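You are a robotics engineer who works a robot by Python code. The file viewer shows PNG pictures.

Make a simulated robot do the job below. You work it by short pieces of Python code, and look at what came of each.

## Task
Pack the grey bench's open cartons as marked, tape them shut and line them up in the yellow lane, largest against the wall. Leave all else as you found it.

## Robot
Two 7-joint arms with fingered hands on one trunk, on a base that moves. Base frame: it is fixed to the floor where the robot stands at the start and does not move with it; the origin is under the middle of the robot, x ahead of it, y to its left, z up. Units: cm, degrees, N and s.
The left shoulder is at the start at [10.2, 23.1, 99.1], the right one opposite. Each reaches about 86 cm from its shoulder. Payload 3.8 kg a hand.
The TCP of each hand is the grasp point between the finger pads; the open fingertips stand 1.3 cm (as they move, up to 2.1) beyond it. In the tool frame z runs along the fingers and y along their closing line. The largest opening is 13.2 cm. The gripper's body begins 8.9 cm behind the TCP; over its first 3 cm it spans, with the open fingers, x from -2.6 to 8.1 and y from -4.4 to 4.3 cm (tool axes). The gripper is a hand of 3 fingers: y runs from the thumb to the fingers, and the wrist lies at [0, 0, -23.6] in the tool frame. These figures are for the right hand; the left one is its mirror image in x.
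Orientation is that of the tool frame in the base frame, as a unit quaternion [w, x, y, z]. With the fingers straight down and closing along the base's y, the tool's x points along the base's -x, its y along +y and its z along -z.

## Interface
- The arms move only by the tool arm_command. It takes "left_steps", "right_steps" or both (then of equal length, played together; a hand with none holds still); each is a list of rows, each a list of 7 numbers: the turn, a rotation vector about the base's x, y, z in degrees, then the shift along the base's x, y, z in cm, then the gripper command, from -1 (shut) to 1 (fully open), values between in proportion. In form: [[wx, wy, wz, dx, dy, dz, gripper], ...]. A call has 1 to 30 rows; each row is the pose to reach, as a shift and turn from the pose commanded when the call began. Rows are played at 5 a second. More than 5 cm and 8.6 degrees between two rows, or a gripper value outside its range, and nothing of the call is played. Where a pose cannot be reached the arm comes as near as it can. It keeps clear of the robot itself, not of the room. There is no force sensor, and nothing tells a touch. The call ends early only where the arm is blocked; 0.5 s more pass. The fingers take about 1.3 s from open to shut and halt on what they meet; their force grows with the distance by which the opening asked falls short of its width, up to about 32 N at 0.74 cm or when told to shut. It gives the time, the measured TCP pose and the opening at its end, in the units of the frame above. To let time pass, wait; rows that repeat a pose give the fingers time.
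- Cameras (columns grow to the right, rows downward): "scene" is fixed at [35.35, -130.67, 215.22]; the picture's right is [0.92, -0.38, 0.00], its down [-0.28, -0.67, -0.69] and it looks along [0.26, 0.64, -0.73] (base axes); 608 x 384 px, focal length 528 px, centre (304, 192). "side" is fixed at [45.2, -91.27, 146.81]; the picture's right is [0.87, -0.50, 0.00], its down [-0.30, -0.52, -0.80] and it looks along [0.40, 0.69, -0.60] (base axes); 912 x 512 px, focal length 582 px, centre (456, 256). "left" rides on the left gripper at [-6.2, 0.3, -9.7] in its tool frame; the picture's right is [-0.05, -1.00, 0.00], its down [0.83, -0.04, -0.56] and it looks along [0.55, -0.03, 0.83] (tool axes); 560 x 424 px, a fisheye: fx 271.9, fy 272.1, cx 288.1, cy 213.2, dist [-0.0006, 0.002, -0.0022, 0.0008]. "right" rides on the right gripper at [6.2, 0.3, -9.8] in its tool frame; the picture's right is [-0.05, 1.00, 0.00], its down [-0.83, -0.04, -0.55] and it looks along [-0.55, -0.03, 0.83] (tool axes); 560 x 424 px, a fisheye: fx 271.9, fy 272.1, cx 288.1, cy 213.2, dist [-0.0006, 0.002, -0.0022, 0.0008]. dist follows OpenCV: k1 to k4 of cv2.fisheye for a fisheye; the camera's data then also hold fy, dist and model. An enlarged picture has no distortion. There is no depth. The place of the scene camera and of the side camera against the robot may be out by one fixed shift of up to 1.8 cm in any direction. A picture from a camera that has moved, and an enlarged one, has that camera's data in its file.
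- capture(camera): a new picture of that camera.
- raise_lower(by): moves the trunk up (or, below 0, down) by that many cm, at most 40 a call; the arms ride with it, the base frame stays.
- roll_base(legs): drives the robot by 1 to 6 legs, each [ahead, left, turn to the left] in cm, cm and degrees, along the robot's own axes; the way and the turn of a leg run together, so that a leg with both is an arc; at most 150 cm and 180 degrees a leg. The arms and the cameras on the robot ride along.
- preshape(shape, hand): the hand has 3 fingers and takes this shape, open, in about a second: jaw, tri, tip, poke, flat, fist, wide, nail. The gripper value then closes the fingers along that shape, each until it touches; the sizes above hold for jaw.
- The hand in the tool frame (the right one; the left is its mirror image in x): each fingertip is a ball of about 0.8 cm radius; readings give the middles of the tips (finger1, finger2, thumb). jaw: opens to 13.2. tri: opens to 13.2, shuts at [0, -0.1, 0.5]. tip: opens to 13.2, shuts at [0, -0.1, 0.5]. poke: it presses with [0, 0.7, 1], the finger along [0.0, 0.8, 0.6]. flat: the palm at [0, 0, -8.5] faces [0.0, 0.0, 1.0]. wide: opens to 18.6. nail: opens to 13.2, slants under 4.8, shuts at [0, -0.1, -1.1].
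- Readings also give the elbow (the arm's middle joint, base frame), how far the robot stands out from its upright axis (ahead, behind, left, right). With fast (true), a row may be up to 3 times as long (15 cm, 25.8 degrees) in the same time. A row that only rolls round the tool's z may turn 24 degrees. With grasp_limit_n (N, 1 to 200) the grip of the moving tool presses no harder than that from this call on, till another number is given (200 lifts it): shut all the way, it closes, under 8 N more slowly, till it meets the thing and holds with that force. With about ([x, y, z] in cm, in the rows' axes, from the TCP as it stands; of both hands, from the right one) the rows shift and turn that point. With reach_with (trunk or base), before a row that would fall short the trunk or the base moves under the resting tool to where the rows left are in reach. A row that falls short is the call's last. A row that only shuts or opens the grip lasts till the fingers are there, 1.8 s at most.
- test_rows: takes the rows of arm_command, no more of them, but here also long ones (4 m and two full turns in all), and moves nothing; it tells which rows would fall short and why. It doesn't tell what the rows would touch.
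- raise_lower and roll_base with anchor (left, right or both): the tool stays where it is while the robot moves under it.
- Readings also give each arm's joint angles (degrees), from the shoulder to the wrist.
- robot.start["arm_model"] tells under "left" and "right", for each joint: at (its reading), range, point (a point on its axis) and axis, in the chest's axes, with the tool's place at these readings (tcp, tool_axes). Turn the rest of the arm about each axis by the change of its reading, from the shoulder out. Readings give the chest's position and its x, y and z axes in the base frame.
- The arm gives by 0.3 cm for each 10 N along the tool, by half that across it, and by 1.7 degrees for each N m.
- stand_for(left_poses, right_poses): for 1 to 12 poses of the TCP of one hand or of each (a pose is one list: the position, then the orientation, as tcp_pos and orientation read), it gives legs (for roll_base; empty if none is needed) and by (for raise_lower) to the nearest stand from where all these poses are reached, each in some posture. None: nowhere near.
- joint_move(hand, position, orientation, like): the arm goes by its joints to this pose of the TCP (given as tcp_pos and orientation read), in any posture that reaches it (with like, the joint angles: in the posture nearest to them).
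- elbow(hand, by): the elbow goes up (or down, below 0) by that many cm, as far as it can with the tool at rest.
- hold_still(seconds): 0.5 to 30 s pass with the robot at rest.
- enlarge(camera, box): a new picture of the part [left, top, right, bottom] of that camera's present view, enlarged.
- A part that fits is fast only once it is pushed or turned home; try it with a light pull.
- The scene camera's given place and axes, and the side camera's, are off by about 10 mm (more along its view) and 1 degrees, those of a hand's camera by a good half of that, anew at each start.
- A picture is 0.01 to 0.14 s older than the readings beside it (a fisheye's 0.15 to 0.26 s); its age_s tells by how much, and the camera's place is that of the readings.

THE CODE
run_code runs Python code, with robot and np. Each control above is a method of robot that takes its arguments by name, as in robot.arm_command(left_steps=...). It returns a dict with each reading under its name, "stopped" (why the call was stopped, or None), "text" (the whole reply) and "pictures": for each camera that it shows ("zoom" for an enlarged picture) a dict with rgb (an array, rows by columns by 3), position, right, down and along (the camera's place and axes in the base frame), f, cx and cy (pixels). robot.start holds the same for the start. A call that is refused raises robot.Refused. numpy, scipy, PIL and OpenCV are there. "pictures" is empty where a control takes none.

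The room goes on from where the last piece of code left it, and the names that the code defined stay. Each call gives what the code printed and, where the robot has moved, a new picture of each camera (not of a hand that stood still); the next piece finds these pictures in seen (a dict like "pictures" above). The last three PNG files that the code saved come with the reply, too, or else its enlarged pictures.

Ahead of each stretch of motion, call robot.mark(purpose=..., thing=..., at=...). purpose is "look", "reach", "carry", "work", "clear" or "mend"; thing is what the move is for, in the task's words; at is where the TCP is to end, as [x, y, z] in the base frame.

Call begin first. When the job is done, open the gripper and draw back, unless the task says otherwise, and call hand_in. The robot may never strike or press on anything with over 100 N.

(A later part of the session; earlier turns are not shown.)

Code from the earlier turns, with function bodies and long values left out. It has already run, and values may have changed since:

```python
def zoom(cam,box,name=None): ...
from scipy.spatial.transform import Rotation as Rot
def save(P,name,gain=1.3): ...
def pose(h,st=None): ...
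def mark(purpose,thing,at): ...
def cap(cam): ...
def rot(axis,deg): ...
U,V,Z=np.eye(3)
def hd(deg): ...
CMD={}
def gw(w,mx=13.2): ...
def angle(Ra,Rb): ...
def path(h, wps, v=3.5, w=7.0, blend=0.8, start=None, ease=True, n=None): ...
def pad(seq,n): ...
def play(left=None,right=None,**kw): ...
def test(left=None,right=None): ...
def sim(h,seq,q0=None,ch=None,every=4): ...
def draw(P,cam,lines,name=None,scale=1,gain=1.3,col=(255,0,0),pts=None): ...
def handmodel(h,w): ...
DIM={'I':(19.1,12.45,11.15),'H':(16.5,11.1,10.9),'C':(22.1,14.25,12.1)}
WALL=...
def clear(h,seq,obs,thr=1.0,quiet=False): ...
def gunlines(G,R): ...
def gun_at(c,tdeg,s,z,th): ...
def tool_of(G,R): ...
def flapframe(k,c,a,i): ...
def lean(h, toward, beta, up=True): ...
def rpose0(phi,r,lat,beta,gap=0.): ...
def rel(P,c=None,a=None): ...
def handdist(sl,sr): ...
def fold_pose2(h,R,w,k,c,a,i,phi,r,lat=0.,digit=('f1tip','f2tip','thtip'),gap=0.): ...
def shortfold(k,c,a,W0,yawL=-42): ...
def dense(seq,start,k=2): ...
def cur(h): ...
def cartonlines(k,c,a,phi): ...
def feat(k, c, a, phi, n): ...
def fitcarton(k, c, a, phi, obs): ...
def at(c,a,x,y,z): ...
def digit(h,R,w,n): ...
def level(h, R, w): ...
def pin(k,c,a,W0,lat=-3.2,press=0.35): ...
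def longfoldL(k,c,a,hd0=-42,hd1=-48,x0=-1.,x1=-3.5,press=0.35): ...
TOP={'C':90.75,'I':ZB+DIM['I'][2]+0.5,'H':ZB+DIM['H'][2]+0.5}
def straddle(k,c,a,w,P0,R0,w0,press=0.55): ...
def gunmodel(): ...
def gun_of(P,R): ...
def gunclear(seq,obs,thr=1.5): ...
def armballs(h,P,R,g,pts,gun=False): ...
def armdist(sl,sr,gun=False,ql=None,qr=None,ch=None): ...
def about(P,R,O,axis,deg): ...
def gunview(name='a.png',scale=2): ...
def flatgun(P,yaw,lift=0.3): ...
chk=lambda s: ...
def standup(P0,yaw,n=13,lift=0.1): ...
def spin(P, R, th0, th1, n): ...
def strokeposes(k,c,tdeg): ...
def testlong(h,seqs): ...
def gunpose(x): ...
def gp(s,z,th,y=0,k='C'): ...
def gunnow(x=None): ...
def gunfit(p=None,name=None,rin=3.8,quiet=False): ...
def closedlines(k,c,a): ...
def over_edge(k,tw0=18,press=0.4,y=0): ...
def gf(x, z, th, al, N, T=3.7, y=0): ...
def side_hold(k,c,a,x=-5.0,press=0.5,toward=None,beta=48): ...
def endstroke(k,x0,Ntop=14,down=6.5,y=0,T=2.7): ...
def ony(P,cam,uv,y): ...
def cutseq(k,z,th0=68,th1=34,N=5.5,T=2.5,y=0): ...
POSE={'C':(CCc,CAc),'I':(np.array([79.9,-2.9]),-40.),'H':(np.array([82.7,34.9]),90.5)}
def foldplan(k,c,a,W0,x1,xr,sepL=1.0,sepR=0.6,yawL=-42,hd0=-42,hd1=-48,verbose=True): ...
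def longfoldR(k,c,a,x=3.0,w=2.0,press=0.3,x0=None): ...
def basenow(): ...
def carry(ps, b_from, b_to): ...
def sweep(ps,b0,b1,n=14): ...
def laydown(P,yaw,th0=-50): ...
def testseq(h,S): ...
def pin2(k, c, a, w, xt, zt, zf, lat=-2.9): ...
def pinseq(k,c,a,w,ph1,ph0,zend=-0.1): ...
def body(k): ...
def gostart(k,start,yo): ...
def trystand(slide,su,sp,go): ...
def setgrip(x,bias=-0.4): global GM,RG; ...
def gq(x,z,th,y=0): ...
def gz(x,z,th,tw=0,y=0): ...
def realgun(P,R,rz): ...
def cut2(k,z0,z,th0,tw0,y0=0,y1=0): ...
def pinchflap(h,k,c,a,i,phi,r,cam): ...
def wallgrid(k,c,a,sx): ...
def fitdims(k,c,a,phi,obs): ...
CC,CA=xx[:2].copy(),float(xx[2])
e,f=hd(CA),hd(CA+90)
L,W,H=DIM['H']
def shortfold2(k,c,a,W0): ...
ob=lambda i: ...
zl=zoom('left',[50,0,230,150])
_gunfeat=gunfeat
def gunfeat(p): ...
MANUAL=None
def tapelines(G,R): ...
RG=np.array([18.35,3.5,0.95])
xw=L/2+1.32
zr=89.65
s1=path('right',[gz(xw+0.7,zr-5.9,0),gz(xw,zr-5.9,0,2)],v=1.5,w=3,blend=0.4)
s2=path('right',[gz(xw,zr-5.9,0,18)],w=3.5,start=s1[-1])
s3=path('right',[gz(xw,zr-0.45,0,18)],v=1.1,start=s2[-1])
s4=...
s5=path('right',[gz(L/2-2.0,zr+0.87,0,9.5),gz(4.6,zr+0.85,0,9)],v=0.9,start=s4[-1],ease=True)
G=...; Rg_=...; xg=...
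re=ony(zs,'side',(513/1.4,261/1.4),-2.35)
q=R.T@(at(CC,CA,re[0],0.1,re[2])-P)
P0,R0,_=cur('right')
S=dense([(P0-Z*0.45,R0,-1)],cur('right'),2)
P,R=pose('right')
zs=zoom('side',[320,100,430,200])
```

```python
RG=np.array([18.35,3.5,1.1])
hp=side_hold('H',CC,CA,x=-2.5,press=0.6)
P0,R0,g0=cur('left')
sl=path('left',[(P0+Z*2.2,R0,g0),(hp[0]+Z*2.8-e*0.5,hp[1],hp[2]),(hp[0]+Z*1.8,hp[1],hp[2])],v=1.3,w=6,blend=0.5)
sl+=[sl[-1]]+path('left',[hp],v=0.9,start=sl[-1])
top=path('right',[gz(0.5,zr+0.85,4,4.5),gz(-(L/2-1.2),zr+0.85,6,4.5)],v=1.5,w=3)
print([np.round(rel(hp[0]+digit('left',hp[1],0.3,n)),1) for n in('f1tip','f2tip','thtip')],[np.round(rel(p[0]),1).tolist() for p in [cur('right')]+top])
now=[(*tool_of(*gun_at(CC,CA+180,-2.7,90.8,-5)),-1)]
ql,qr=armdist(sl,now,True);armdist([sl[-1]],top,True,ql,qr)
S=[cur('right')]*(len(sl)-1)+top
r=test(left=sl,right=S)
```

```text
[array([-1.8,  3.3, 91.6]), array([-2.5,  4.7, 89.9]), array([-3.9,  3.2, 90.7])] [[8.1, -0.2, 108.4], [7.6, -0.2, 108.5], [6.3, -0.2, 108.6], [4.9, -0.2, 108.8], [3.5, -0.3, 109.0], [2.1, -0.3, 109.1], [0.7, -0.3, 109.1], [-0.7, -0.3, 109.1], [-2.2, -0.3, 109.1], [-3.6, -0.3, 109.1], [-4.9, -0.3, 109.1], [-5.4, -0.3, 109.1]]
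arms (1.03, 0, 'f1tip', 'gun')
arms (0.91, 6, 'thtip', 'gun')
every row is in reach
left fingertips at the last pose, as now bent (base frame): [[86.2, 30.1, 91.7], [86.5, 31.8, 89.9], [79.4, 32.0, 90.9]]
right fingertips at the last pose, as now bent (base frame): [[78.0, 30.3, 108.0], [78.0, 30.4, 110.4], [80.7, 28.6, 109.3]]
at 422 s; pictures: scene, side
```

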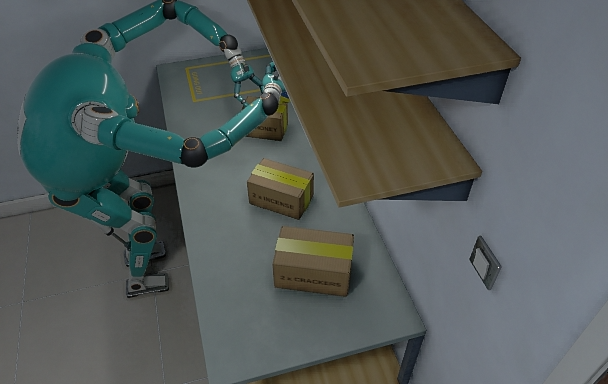

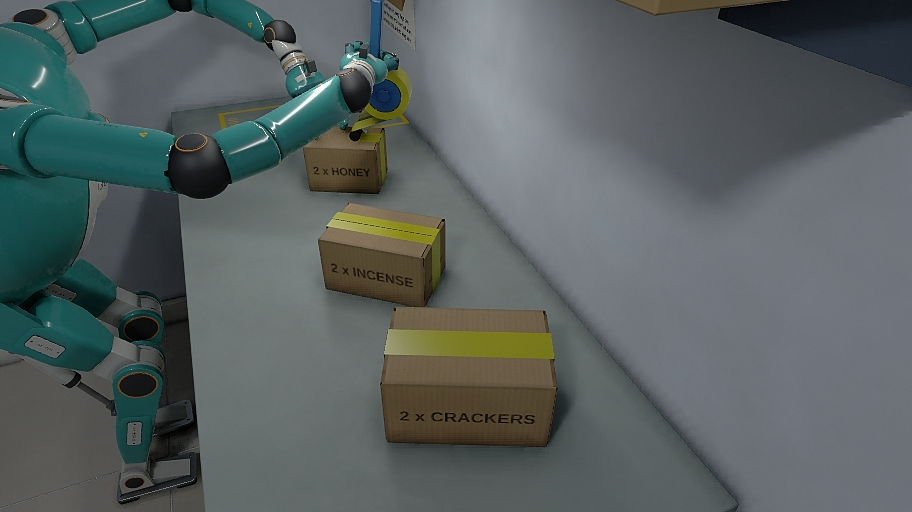

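```python
PL=np.array([[a_,b_,-2.75] for a_ in np.arange(-17,0.6,1.0) for b_ in np.arange(-7.5,0.9,1.0) if (b_<=0.8+a_*0.15 and b_>=max(-7.6,-1.5+a_*1.0))])
TH_=np.linspace(0,2*np.pi,30)
GP=np.vstack([PL]+[np.c_[-10.5+5.35*np.cos(TH_),-6.05+5.35*np.sin(TH_),np.full(30,c_)] for c_ in (-2.45,0,2.45)]+[np.c_[1.17*np.cos(TH_[::3]),1.17*np.sin(TH_[::3]),np.full(10,c_)] for c_ in (-2.45,-1.2,0,1.2,2.45)]+[np.array([[-1.08,-2.54,c_] for c_ in (-2.45,0,2.45)])])
def gunhand(ls,x,z,th,y=0.):
    G,Rg=gun_at(CC,CA+180,-x,z,th);X=G+hd(CA+90)*y+GP@Rg.T
    nm,Xh,rh=handmodel('left',(ls[2]+1)*6.6);Xh=ls[0]+Xh@ls[1].T
    D=np.linalg.norm(X[:,None]-Xh[None],axis=2)-rh;j=np.unravel_index(D.argmin(),D.shape);return round(float(D[j]),2),nm[j[1]]
def topress(x,y,toward,beta=48,press=0.7,k='H'):
    R=lean('left',toward,beta);return at(CC,CA,x,y,TOP[k]+0.8-press)-digit('left',R,0.3,'f2tip'),R,gw(0.3)
print('side hold',[gunhand(hp,x,90.8,5) for x in (0,-2,-4,-6,-7)])
for x,y,tw_,be in ((2,2.5,-42,48),(3,2.5,-50,48),(3.5,2,-55,52),(2,3,-60,50),(4,2,-42,50)):
    hq=topress(x,y,CA+tw_,be)
    print(x,y,tw_,be,[gunhand(hq,*g_) for g_ in ((-7,90.8,5),(-8.5,90.8,20),(-10,90,40),(-9.5,88,62),(-9.5,83.6,62),(-9.5,83.6,42),(-10.4,83.6,33))]);sim('left',[hq])
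```

```text
side hold [(0.37, 'f1tip'), (-0.22, 'f1tip'), (-0.25, 'thtip'), (-0.18, 'thdip'), (-0.18, 'thdip')]
2 2.5 -42 48 [(-0.97, 'thprox'), (-0.69, 'thprox'), (1.04, 'palm'), (2.98, 'palm'), (3.92, 'palm'), (0.71, 'thbase'), (-0.2, 'thprox')]
0 [82.2 36.4 91. ] [ 113   49  -89   75  -55   35 -125] err 0.0 0.0 elb [ 54.  73. 112.] reach 52.9
3 2.5 -50 48 [(-0.63, 'thprox'), (0.25, 'thprox'), (2.65, 'palm'), (4.94, 'palm'), (5.64, 'palm'), (2.09, 'thprox'), (1.19, 'thprox')]
0 [83.  36.1 91. ] [ 110   44  -82   63  -49   46 -141] err 0.0 0.0 elb [ 55.  71. 110.] reach 56.0
3.5 2 -55 52 [(-0.61, 'thprox'), (0.92, 'thprox'), (3.56, 'palm'), (5.74, 'palm'), (6.25, 'palm'), (2.58, 'thprox'), (1.79, 'thprox')]
0 [83.2 35.6 91. ] [ 107   42  -77   57  -45   51 -151] err 0.0 0.0 elb [ 55.  70. 108.] reach 57.4
2 3 -60 50 [(-0.62, 'thpip'), (0.79, 'thprox'), (3.47, 'thprox'), (5.03, 'thpip'), (5.61, 'thprox'), (2.06, 'thpip'), (1.23, 'thpip')]
0 [82.2 37.2 91. ] [ 107   42  -77   54  -44   58 -156] err 0.0 0.0 elb [ 55.  70. 108.] reach 57.9
4 2 -42 50 [(-0.59, 'thprox'), (-0.19, 'palm'), (1.73, 'palm'), (4.22, 'palm'), (5.14, 'palm'), (1.58, 'palm'), (0.86, 'palm')]
0 [83.8 35.1 91. ] [ 112   46  -86   69  -53   36 -129] err 0.0 0.0 elb [ 55.  71. 111.] reach 54.4
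at 422 s; pictures: none, as the robot has not moved
```

```python
hq=topress(4.2,2.6,CA-57,52,press=0.75)
print([gunhand(hq,*g_) for g_ in ((-7,90.8,15),(-7,90.8,20),(-8.5,90.8,20),(-10,90,40),(-9.5,88,62),(-9.5,83.6,62),(-9.5,83.6,42),(-10.4,83.6,33))])
P0,R0,g0=cur('left')
hov=(hq[0]+f*6.0+Z*3.0-e*2.0,hq[1],hq[2])
sl=path('left',[(P0+Z*2.2+f*0.4,R0,g0),(P0+Z*3.2+f*4.5,None,gw(3.5)),hov],v=1.9,w=6,blend=0.5)
n0=5
top=path('right',[gz(0.5,zr+0.85,4,4.5),gz(-3.5,zr+0.85,9,4.5),gz(-(L/2-1.2),zr+0.85,20,6)],v=1.7,w=3.5)
S=[cur('right')]*n0+top
gs=[(2.7,90.8,-5)]*n0
for p in top:
    G,Rg=gun_of(p[0],p[1]@rot(Z,-4.5));gs.append((rel(G)[0],90.8,np.degrees(np.arctan2(-Rg[:,0]@hd(CA+180),-Rg[2,0]))))
sl=pad(sl,len(S)-3)+path('left',[(hq[0]+Z*2.0+f*0.6,None,None),hq],v=1.4,start=hov,blend=0.5)
print(len(S),len(sl))
for i,ls in enumerate(sl): g_=gs[min(i,len(gs)-1)];print(i,np.round(rel(ls[0]),1),np.round(g_,1),gunhand(ls,*g_))
armdist(sl,S,False);clear('left',sl,WALL,3)
r=test(left=sl,right=S)
```

```text
[(0.5, 'thprox'), (0.87, 'thprox'), (2.02, 'thprox'), (4.74, 'palm'), (6.87, 'thprox'), (7.37, 'thprox'), (3.67, 'thprox'), (2.73, 'thprox')]
18 23
0 [-3.5  0.7 91.1] [ 2.7 90.8 -5. ] (1.11, 'f1tip')
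1 [-3.5  1.2 92.6] [ 2.7 90.8 -5. ] (1.76, 'f1tip')
2 [-3.5  2.9 93.2] [ 2.7 90.8 -5. ] (2.44, 'f1tip')
3 [-3.3  4.7 93.6] [ 2.7 90.8 -5. ] (3.49, 'f1tip')
4 [-2.1  5.8 93.8] [ 2.7 90.8 -5. ] (3.55, 'f1tip')
5 [-0.5  6.7 93.8] [ 3.  90.8 -3.7] (3.62, 'f1tip')
6 [ 1.   7.5 93.9] [ 2.3 90.8 -1.4] (3.37, 'thtip')
7 [ 1.6  7.8 93.9] [ 1.5 90.8  1.1] (3.48, 'thtip')
8 [ 1.6  7.8 93.9] [ 0.7 90.8  3.4] (3.4, 'thtip')
9 [ 1.6  7.8 93.9] [-0.3 90.8  5.1] (3.35, 'thdist')
10 [ 1.6  7.8 93.9] [-1.4 90.8  6.5] (3.23, 'thdip')
11 [ 1.6  7.8 93.9] [-2.5 90.8  7.9] (3.25, 'thdip')
12 [ 1.6  7.8 93.9] [-3.5 90.8  9.6] (3.25, 'thdip')
13 [ 1.6  7.8 93.9] [-4.4 90.8 11.6] (3.24, 'thdip')
14 [ 1.6  7.8 93.9] [-5.3 90.8 13.7] (3.24, 'thdip')
15 [ 1.7  7.4 93.9] [-6.2 90.8 15.9] (3.16, 'thdip')
16 [ 2.1  6.4 93.7] [-7.  90.8 17.8] (2.82, 'thmid')
17 [ 2.5  5.2 93.5] [-7.3 90.8 18.5] (2.12, 'thpip')
18 [ 3.   4.1 93.3] [-7.3 90.8 18.5] (1.24, 'thpip')
19 [ 3.4  3.  93.1] [-7.3 90.8 18.5] (0.78, 'thpip')
20 [ 3.6  2.2 92.4] [-7.3 90.8 18.5] (0.75, 'thprox')
21 [ 3.6  1.9 91.3] [-7.3 90.8 18.5] (0.99, 'thprox')
22 [ 3.6  1.8 90.9] [-7.3 90.8 18.5] (1.03, 'thprox')
arms (8.86, 10, 'cam', 'f1tip')
left clearance {}
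every row is in reach
left fingertips at the last pose, as now bent (base frame): [[90.9, 25.1, 91.6], [91.0, 26.7, 89.8], [83.9, 26.0, 90.8]]
right fingertips at the last pose, as now bent (base frame): [[74.5, 32.6, 107.6], [74.0, 33.0, 109.9], [76.8, 31.1, 109.6]]
at 422 s; pictures: scene, side
```

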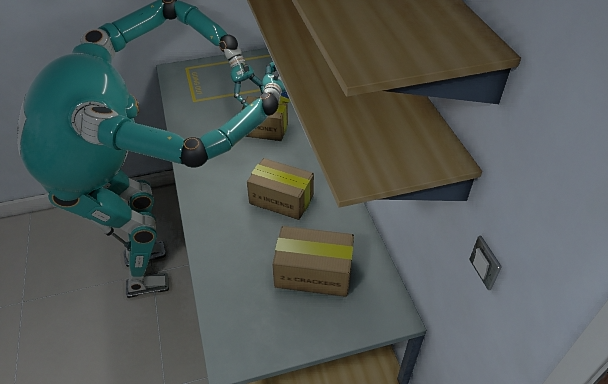

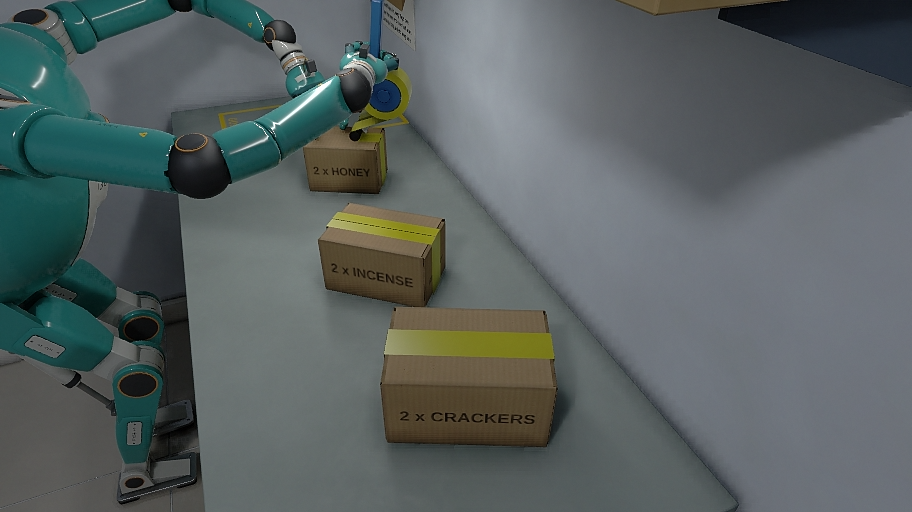

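```python
for x,y,tw_,be in ((5.5,3.2,-57,52),(5.5,3.2,-62,55),(5.8,3.2,-50,55),(5.5,2.6,-60,60),(5.5,3.4,-64,50)):
    q_=topress(x,y,CA+tw_,be);print(x,y,tw_,be,[gunhand(q_,*g_) for g_ in ((-6.5,90.8,6),(-7,90.8,8),(-8.5,90.8,20))]);sim('left',[q_])
hq=topress(5.5,3.2,CA-60,55,press=0.75)
hov=(hq[0]+f*4.6+Z*3.0-e*1.5,hq[1],hq[2])
sl=path('left',[(P0+Z*2.2+f*0.4,R0,g0),(P0+Z*3.2+f*4.5,None,gw(3.5)),hov],v=1.7,w=6,blend=0.5)
top=path('right',[gz(0.5,zr+0.85,4,4.5),gz(-(L/2-1.1),zr+0.85,7,4.5)],v=1.5,w=3.5)
S=[cur('right')]*4+top
print(min(gunhand(hov,x,90.8,5) for x in range(-7,3)))
r=test(left=sl,right=S)
if 'every row' in r['text']:
    mark('work','tape on the honey carton',top[-1][0]);ok=play(left=sl,right=S)
    xg=gunfit();G,Rg_=gunnow();print(rel(G),'axis',np.round([Rg_[:,2]@e,Rg_[:,2]@f,Rg_[2,2]],3))
    P,R=pose('right');print('give',np.degrees(Rot.from_matrix(CMD['right'][1].T@R).as_rotvec()))
    zs=zoom('side',[285,100,405,200]);draw(zs,'side',closedlines('H',CC,CA),'b.png',1.4);Lp=cap('left');draw(Lp,'left',gunlines(G,Rg_)+closedlines('H',CC,CA),'c.png',2)
```

```text
5.5 3.2 -57 52 [(0.67, 'thprox'), (1.06, 'thprox'), (3.33, 'thprox')]
0 [85.5 35.8 91. ] [ 108   35  -75   40  -43   60 -160] err 0.0 0.0 elb [ 56.  66. 108.] reach 60.3
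5.5 3.2 -62 55 [(1.2, 'thpip'), (1.73, 'thprox'), (3.82, 'thprox')]
0 [85.4 35.9 91. ] [ 108   29  -72   26  -40   70 -170] err 0.0 0.0 elb [ 56.  63. 107.] reach 61.7
5.8 3.2 -50 55 [(0.37, 'thprox'), (0.86, 'thprox'), (2.96, 'thprox')]
0 [85.8 35.6 91. ] [ 106   40  -75   52  -44   48 -152] err 0.0 0.0 elb [ 56.  69. 107.] reach 58.3
5.5 2.6 -60 60 [(1.02, 'thpip'), (1.46, 'thprox'), (3.61, 'thprox')]
0 [85.2 35.5 91. ] [ 104   33  -69   35  -38   64 -169] err 0.0 0.0 elb [ 56.  66. 105.] reach 60.9
5.5 3.4 -64 50 [(1.2, 'thpip'), (1.72, 'thpip'), (3.9, 'thprox')]
0 [85.5 36.  91. ] [ 110   21  -51   12  -64   79 -172] err 0.1 0.3 elb [ 56.  59. 108.] reach 62.3
(2.71, 'thdip')
every row is in reach
left fingertips at the last pose, as now bent (base frame): [[93.5, 29.5, 94.7], [93.7, 31.0, 92.8], [86.5, 30.8, 93.9]]
right fingertips at the last pose, as now bent (base frame): [[77.7, 30.5, 108.0], [77.7, 30.7, 110.4], [80.3, 28.8, 109.3]]
left err [-0.07  0.03  0.2 ] 0.3 w 0.34
right err [-0.11  0.1   0.19] 0.3 w 1.94
in grip [ 1.01 -3.04 -5.55  0.08 -0.11  0.3   3.77] roller in tool [18.7   1.49  1.33] rms 0.26
[-6.55  0.29 90.57] axis [ 0.   -1.   -0.01]
give [ 0.21 -0.05 -0.21]
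at 425 s; pictures: scene, right, left, side, b.png, c.png
```

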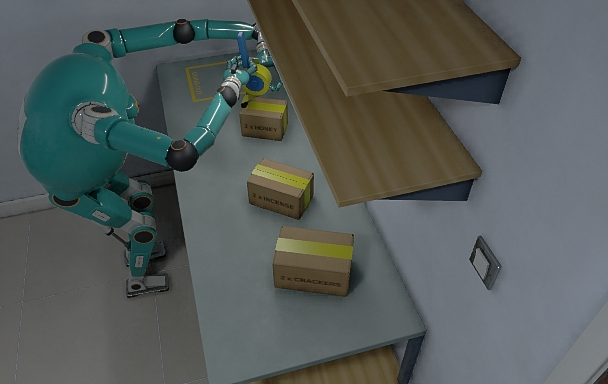

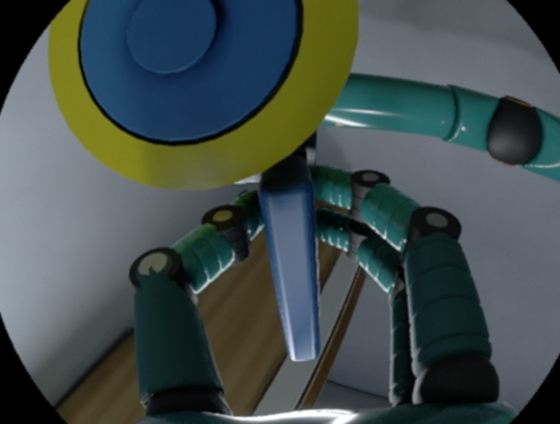

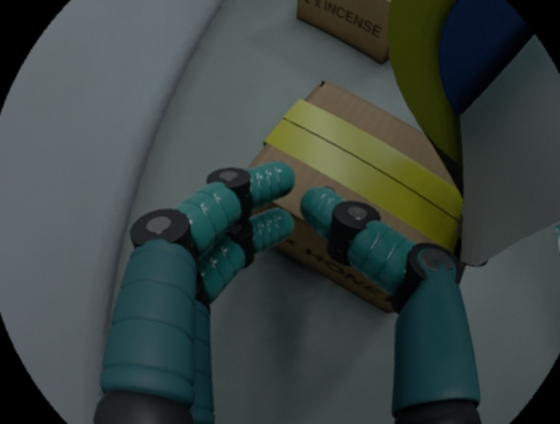

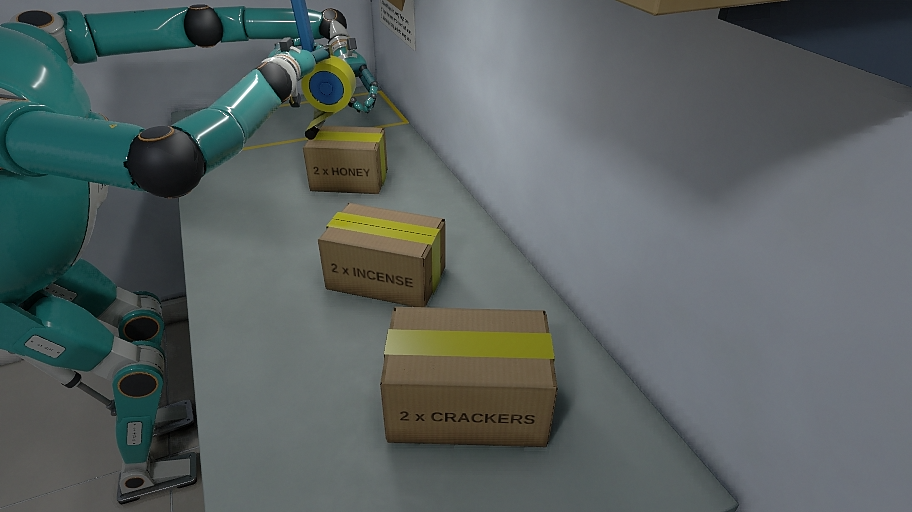

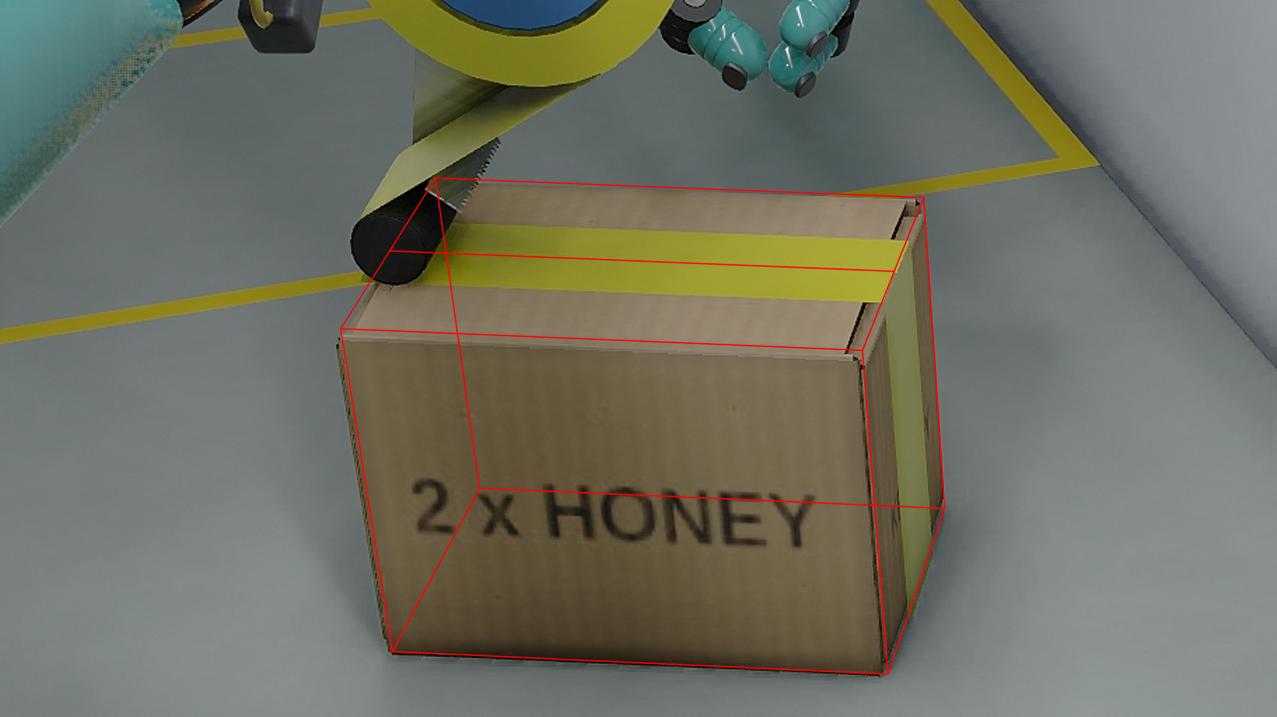

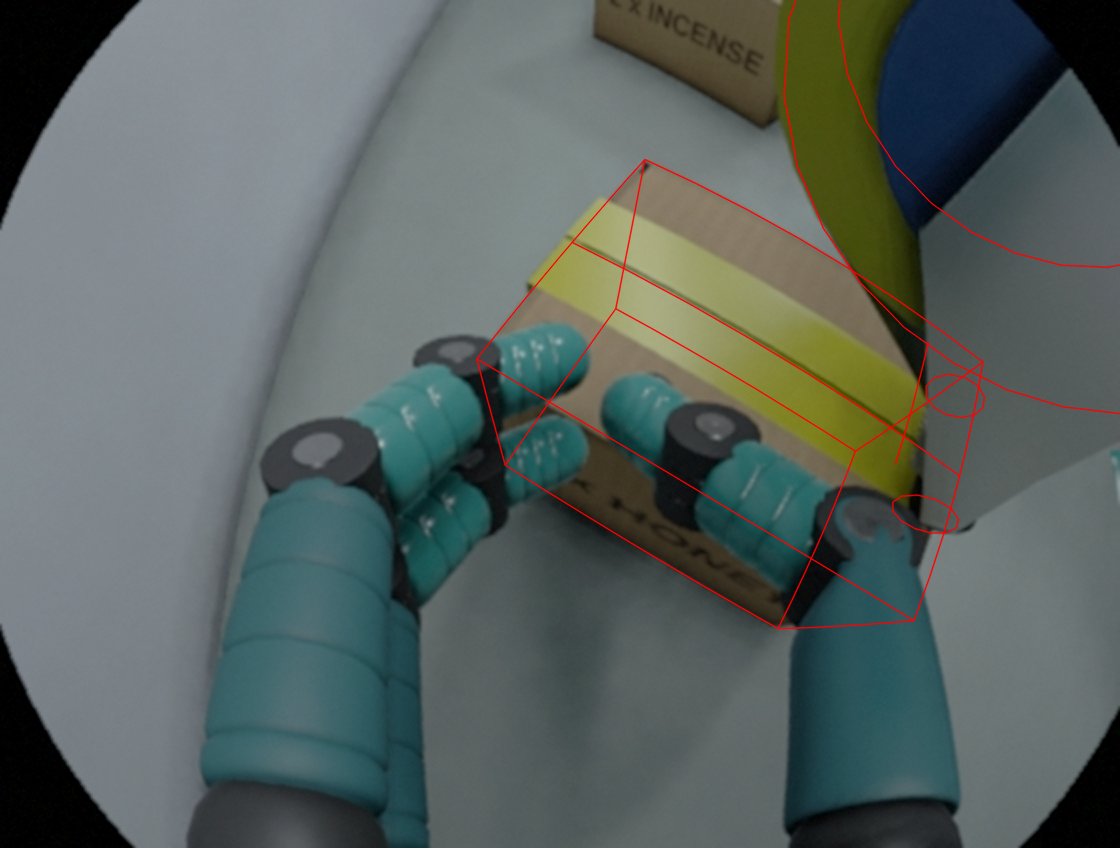

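```python
hq=topress(5.2,2.5,CA-59,56,press=0.8)
print([gunhand(hq,*g_) for g_ in ((-7.2,90.8,7),(-8.5,90.8,20),(-9.5,83.6,42),(-10.4,83.6,33))])
sl=path('left',[(hq[0]+Z*1.9+f*0.7,hq[1],None),hq],v=1.3,blend=0.5)
print(min(gunhand(s_,-7.2,90.8,7) for s_ in sl))
xn=-(L/2+0.1+1.17)
K_=[gz(-8.3,zr+0.95,14,6),gz(-9.4,zr+0.9,22,6),gz(-10.2,zr+0.5,30,5),gz(-10.5,zr-0.2,38,3),gz(-10.4,zr-0.9,46,1),gz(-10.0,zr-1.7,54,-2),gz(xn,zr-2.4,61,-6),gf(xn+0.25,zr-3.0,65,90,8,2.7)]
cor=path('right',K_,v=2.0,w=5,blend=0.4)
wall=path('right',[gf(xn+0.25,zr-6.1,66,90,8,2.7)],v=1.1,start=cor[-1])
S=[cur('right')]*(len(sl)-1)+cor+wall
print(len(S),[np.round(rel(p[0]),1).tolist() for p in (cor+wall)[::2]])
cs=cut2('H',zr-6.1,zr-6.1,66,-11)
sim('right',cor+wall+cs,every=5)
r=test(left=sl,right=S+cs)
if 'every row' in r['text']:
    mark('work','tape on the honey carton',S[-1][0]);ok=play(left=sl,right=S)
    xg=gunfit(name='a.png');G,Rg_=gunnow();print(rel(G),np.degrees(np.arctan2(-Rg_[:,0]@hd(CA+180),-Rg_[2,0])),'axis',np.round([Rg_[:,2]@e,Rg_[:,2]@f,Rg_[2,2]],3))
    P,R=pose('right');print('give',np.degrees(Rot.from_matrix(CMD['right'][1].T@R).as_rotvec()),rel(P)-rel(CMD['right'][0]))
    zs=zoom('side',[275,100,395,200]);draw(zs,'side',closedlines('H',CC,CA),'b.png',1.4);Lp=cap('left');draw(Lp,'left',gunlines(G,Rg_)+closedlines('H',CC,CA),'c.png',2)
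```

```text
[(0.92, 'thprox'), (3.08, 'cam'), (4.65, 'thprox'), (3.72, 'thprox')]
(0.61, 'thpip')
29 [[-6.4, -0.3, 109.2], [-10.1, -0.3, 109.2], [-13.8, -0.3, 108.6], [-17.1, -0.3, 107.3], [-19.5, -0.3, 105.6], [-21.5, -0.3, 103.6], [-22.8, -0.3, 101.5], [-23.7, -0.3, 99.4], [-24.1, -0.3, 97.8], [-24.2, -0.3, 97.2], [-24.3, -0.3, 95.4], [-24.4, -0.3, 94.2]]
0 [ 74.2  38.5 109.2] [ 97  72 -65 111 -28   4  26] err 0.0 0.0 elb [ 47.  -7. 110.] reach 40.2
5 [ 66.   42.6 108.1] [114  74 -88 129 -31 -19  14] err 0.0 0.0 elb [ 47.  -6. 116.] reach 32.1
10 [ 60.7  45.2 103.6] [ 120   67 -102  138  -34  -38  -10] err 0.0 0.0 elb [ 49.  -3. 117.] reach 27.9
15 [58.5 46.4 98.6] [ 119   59 -112  139  -41  -50  -33] err 0.0 0.0 elb [ 52.   0. 115.] reach 27.6
20 [58.2 46.5 95.4] [ 115   56 -115  136  -46  -54  -39] err 0.0 0.0 elb [ 53.   2. 113.] reach 28.7
25 [60.6 45.3 97.7] [ 115   62 -109  135  -46  -44  -21] err 0.0 0.0 elb [ 51.  -1. 114.] reach 29.4
30 [ 64.6  43.3 100.9] [ 114   69 -101  130  -49  -31    0] err 0.0 0.0 elb [ 49.  -4. 115.] reach 31.8
every row is in reach
left fingertips at the last pose, as now bent (base frame): [[89.1, 24.7, 91.7], [89.2, 26.0, 89.8], [87.2, 25.5, 90.8]]
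right fingertips at the last pose, as now bent (base frame): [[69.2, 36.1, 99.4], [67.8, 37.1, 101.0], [70.3, 35.4, 102.6]]
left err [ 0.12 -0.08  0.7 ] 0.8 w 0.32
right err [-0.28  0.03  0.16] 0.5 w 1.89
in grip [-0.29 21.3   6.94  4.84 -0.12 -6.49  3.8 ] roller in tool [ 21.45   5.41 -13.1 ] rms 0.0
[ -5.28 -14.32  84.72] 70.3290334372932 axis [-0.37 -0.92  0.14]
give [ 0.02 -0.15  0.47] [-0.27 -0.1   0.16]
at 432 s; pictures: scene, right, left, side, a.png, b.png, c.png
```

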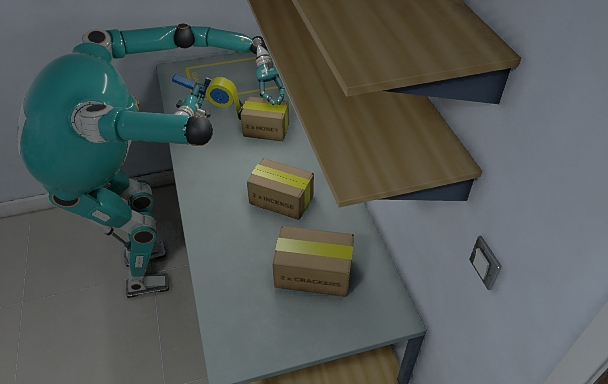

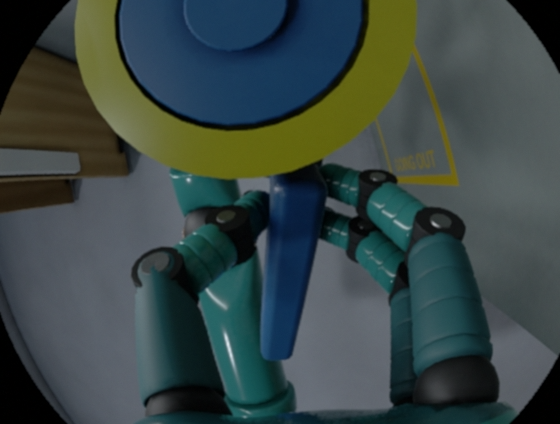

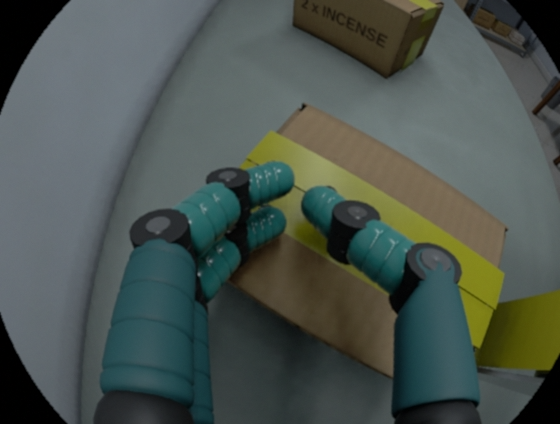

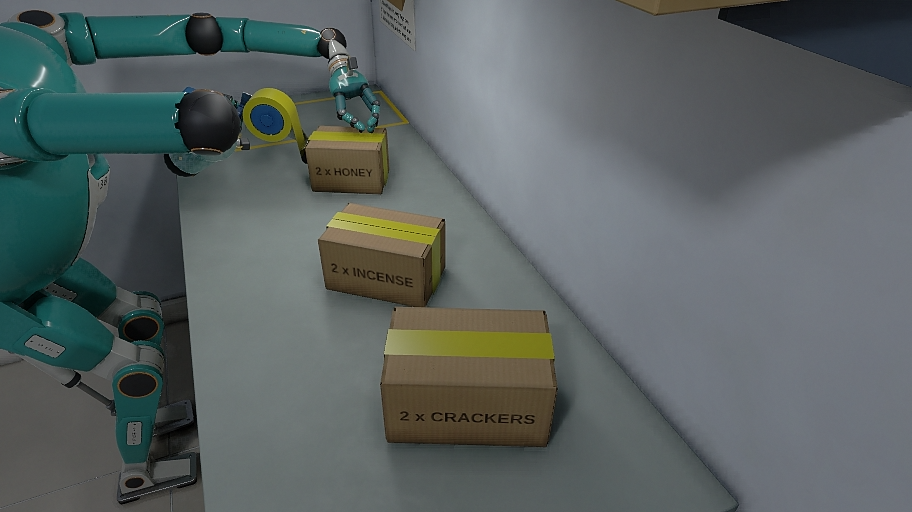

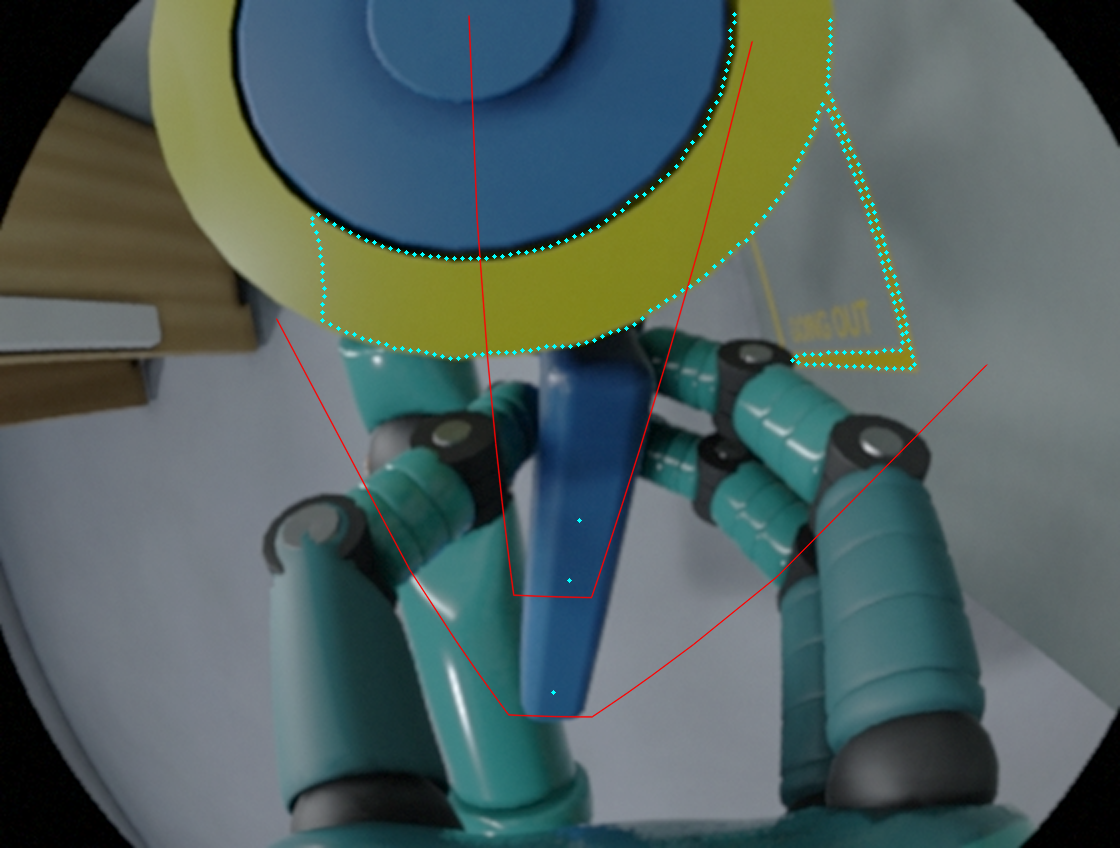

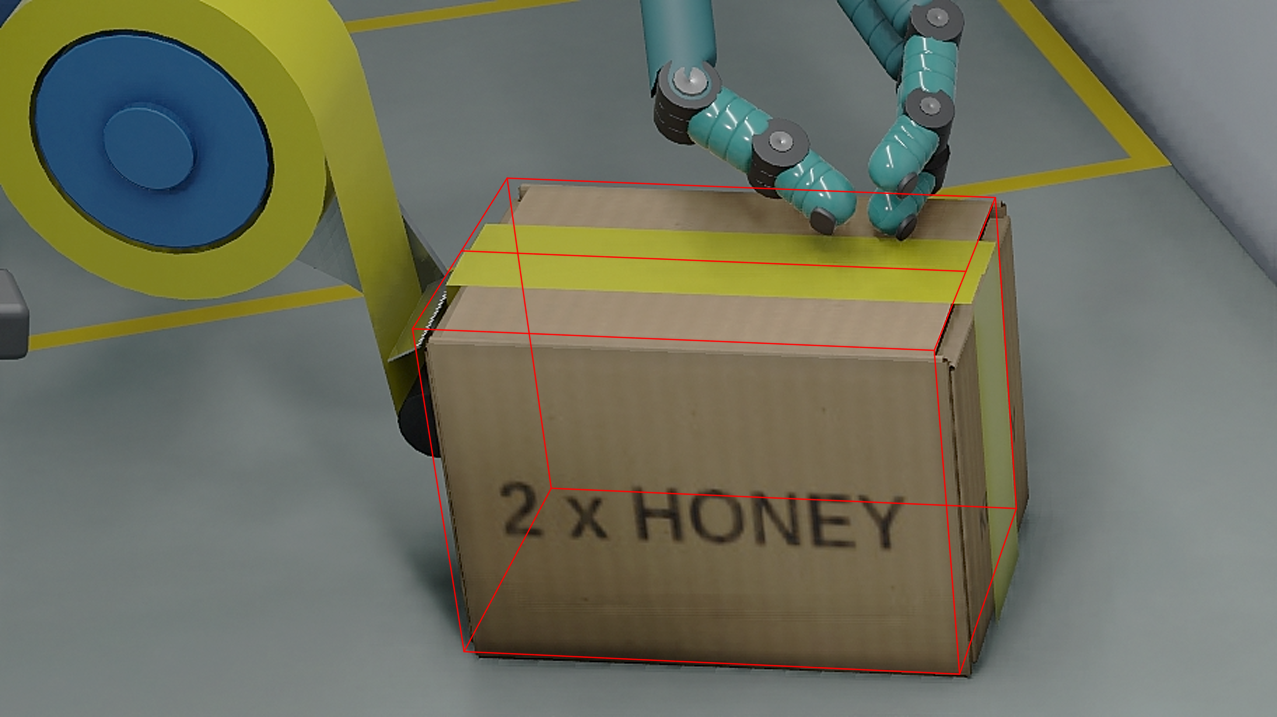

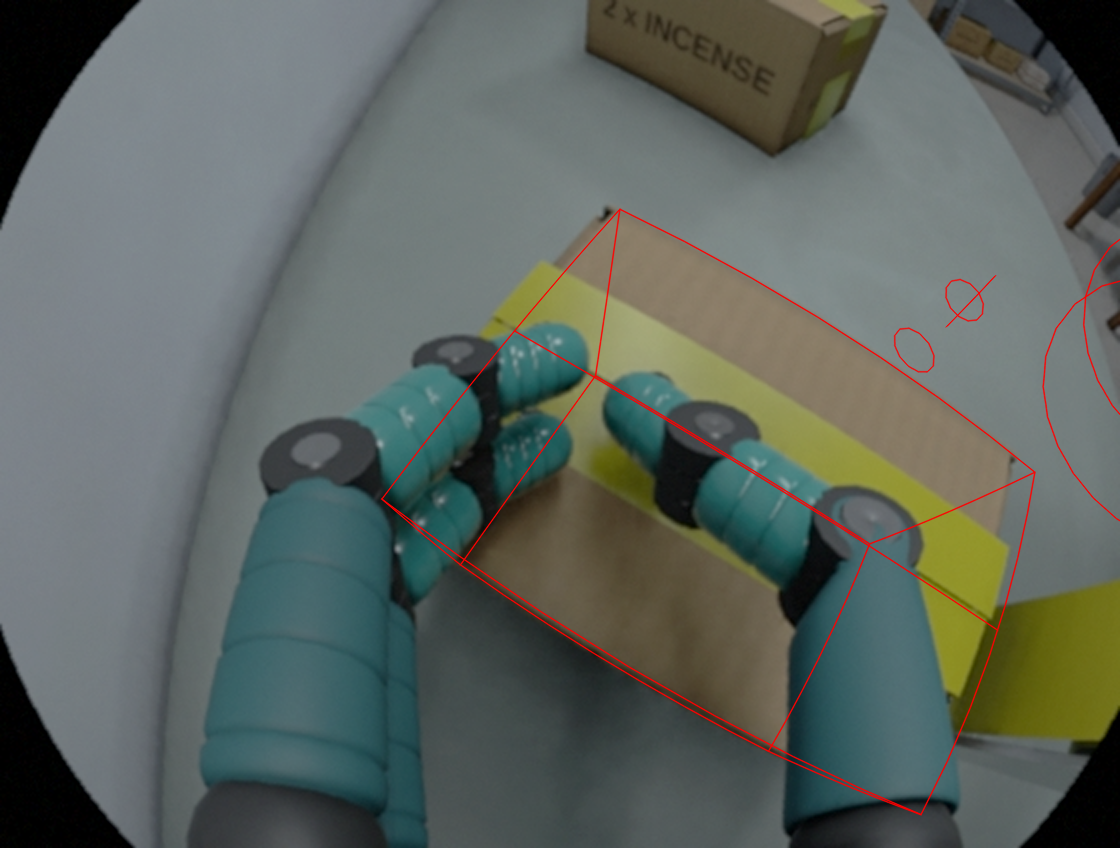

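```python
CC=at(CC,CA,0.45,-0.05,0)[:2];POSE['H']=(CC,CA)
cs=cut2('H',zr-6.1,zr-6.1,66,-11.4)
cs=[(p+e*0.1,r_,g_) for p,r_,g_ in cs]
print([(np.round(rel(p[0]),1).tolist(),round(angle(p[1],gq(0,0,0)[1]))) for p in [cur('right')]+cs])
bk=path('right',[gz(-(L/2+4.4),zr-5.4,33,-6)],v=1.2,w=4,start=cs[-1])
if testseq('right',cs+bk):
    mark('work','tape on the honey carton',cs[-1][0]);ok=play(right=cs+cs[-1:]+bk)
    zs=zoom('side',[265,105,365,200]);save(zs,'b.png',1.5);Lp=cap('left');draw(Lp,'left',closedlines('H',CC,CA),'c.png',2)
```

```text
[([-24.8, -0.3, 94.2], 77), ([-23.7, -0.3, 95.5], 72), ([-22.7, -0.3, 96.6], 67), ([-21.5, -0.3, 97.7], 62), ([-20.3, -0.3, 98.7], 56), ([-19.0, -0.3, 99.6], 51), ([-18.4, -0.3, 100.0], 50), ([-17.8, -0.3, 100.5], 49), ([-17.0, -0.3, 100.9], 47)]
    every row is in reach
right err [ 0.03 -0.02  0.2 ] 0.3 w 1.89
at 435 s; pictures: scene, right, side, b.png, c.png
```

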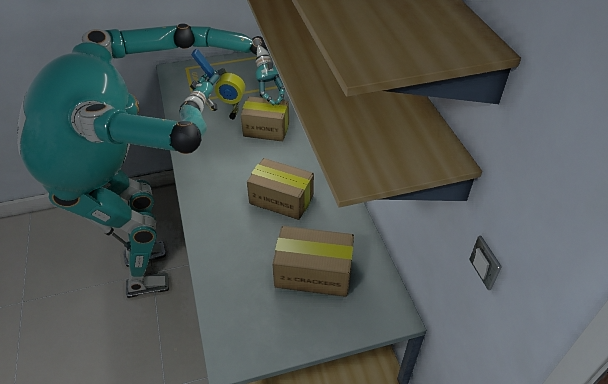

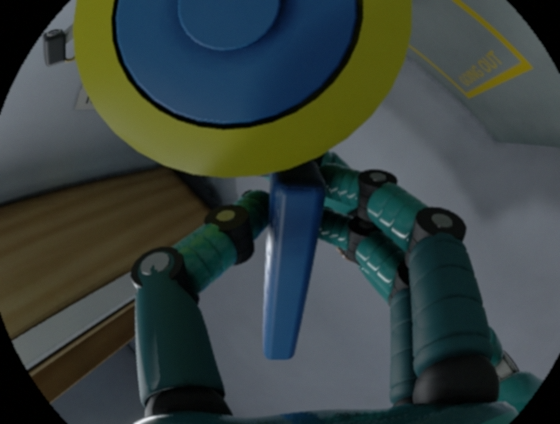

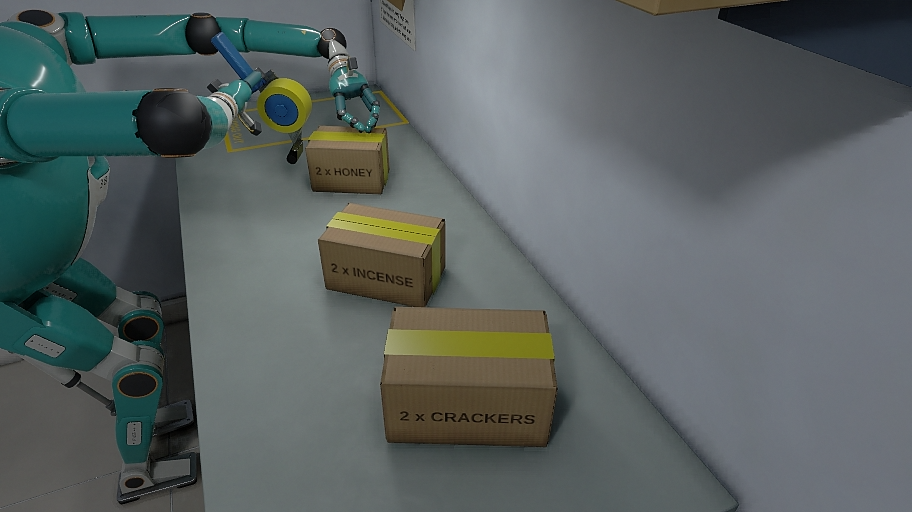

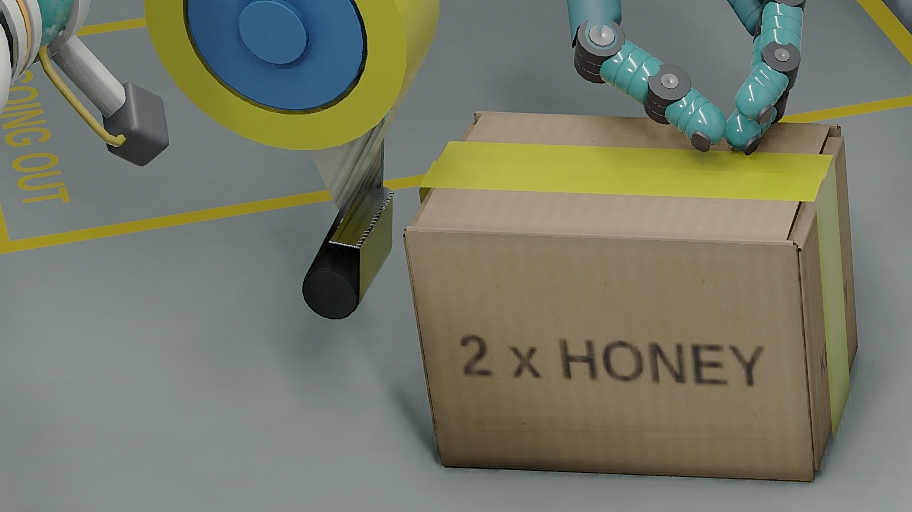

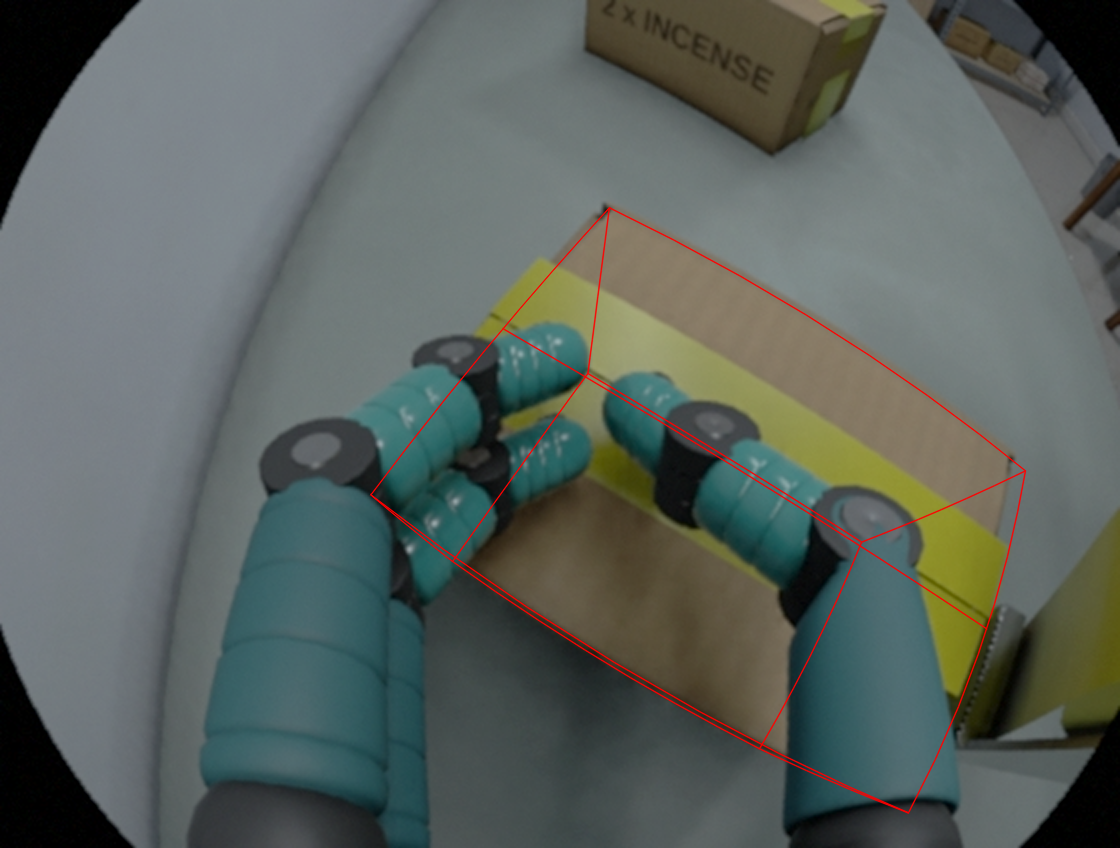

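```python
HC,HA=CC.copy(),CA;POSE['H']=(HC,HA)
B0=basenow();B3=(12.,12.,-9.5)
CC,CA=np.array(POSE['I'][0]),float(POSE['I'][1]);e,f=hd(CA),hd(CA+90);L,W,H=DIM['I'];zr=TOP['I']
pre1=gz(-4.5,zr+1.17+2.2,7,0);pre0=carry(pre1,B3,B0)
Pl,Rl,gl=cur('left');eH,fH=hd(HA),hd(HA+90)
restL=(np.array([66,56,99.]),lean('left',-72,54),gl)
sl=path('left',[(Pl+Z*3+fH*1.0,None,None),(Pl+Z*5.5+fH*9-eH*4,None,None),restL],v=3.6,w=7)
Pr,Rr,_=cur('right');G,Rg_=gun_of(Pr,Rr)
mid=(*tool_of(*gun_at(HC,HA+180,12.8,92.3,18)),-1)
sr=[cur('right')]*1+path('right',[mid,pre0],v=3.2,w=6.5)
OB3={**WALL,'Cbody':body('C'),'Ibody':body('I'),'Hbody':body('H')}
gunclear(sr,OB3,3);armdist(sl,sr,True);print(len(sl),len(sr))
gunclear(sweep(pre0,B0,B3),OB3,3);clear('left',sweep(restL,B0,B3),OB3,4)
r=test(left=sl,right=sr)
if 'every row' in r['text']:
    mark('clear','honey carton',restL[0]);ok=play(left=sl,right=sr)
    Lp=cap('left');draw(Lp,'left',wallgrid('H',HC,HA,-1),'a.png',2,gain=1.7)
    xg=gunfit(name='b.png');zs=zoom('side',[300,60,420,200]);G,Rg_=gunnow();draw(zs,'side',gunlines(G,Rg_),'c.png',1.4)
```

```text
gun {'Hbody': (1.1, 0, 1)}
arms (5.25, 1, 'thpip', 'gun')
12 11
gun {'Ibody': (2.11, 11, 0), 'Hbody': (2.33, 0, 0)}
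left clearance {}
every row is in reach
left fingertips at the last pose, as now bent (base frame): [[72.9, 47.5, 99.8], [72.5, 48.9, 97.9], [70.8, 47.8, 98.9]]
right fingertips at the last pose, as now bent (base frame): [[81.5, 27.9, 110.5], [81.6, 27.9, 112.9], [84.2, 26.0, 112.1]]
STOPPED: stopped in row 12 (left hand): the arm was blocked; the commanded pose is now the measured one
clock: 437.8
left_tcp_pos: [72.33, 47.51, 99.19]
left_orientation: [0.351, 0.566, 0.689, -0.287]
left_width: 0.27
left_shape: jaw
left_fingertips: [[-1.15, 0.92, 0.47], [1.16, 0.92, 0.53], [0.02, -1.06, 0.39]]
left_joint angles: [101.4, 95.8, -72.8, 114.3, -41.5, 40.7, -139.0]
left_elbow: [46.96, 86.85, 115.49]
right_tcp_pos: [82.6, 26.8, 111.96]
right_orientation: [0.632, -0.374, 0.617, 0.284]
right_width: 1.97
right_shape: jaw
right_fingertips: [[1.19, 1.4, 0.36], [-1.23, 1.11, 0.38], [0.01, -1.97, 0.29]]
right_joint angles: [97.3, 70.6, -59.2, 100.5, -38.4, 12.4, 33.9]
right_elbow: [46.61, 
in grip [ 1.99 -1.7   4.3   0.17 -0.1   0.31  3.77] roller in tool [18.26  4.65  1.  ] rms 0.26
at 438 s; pictures: scene, right, left, side, a.png, b.png, c.png
```

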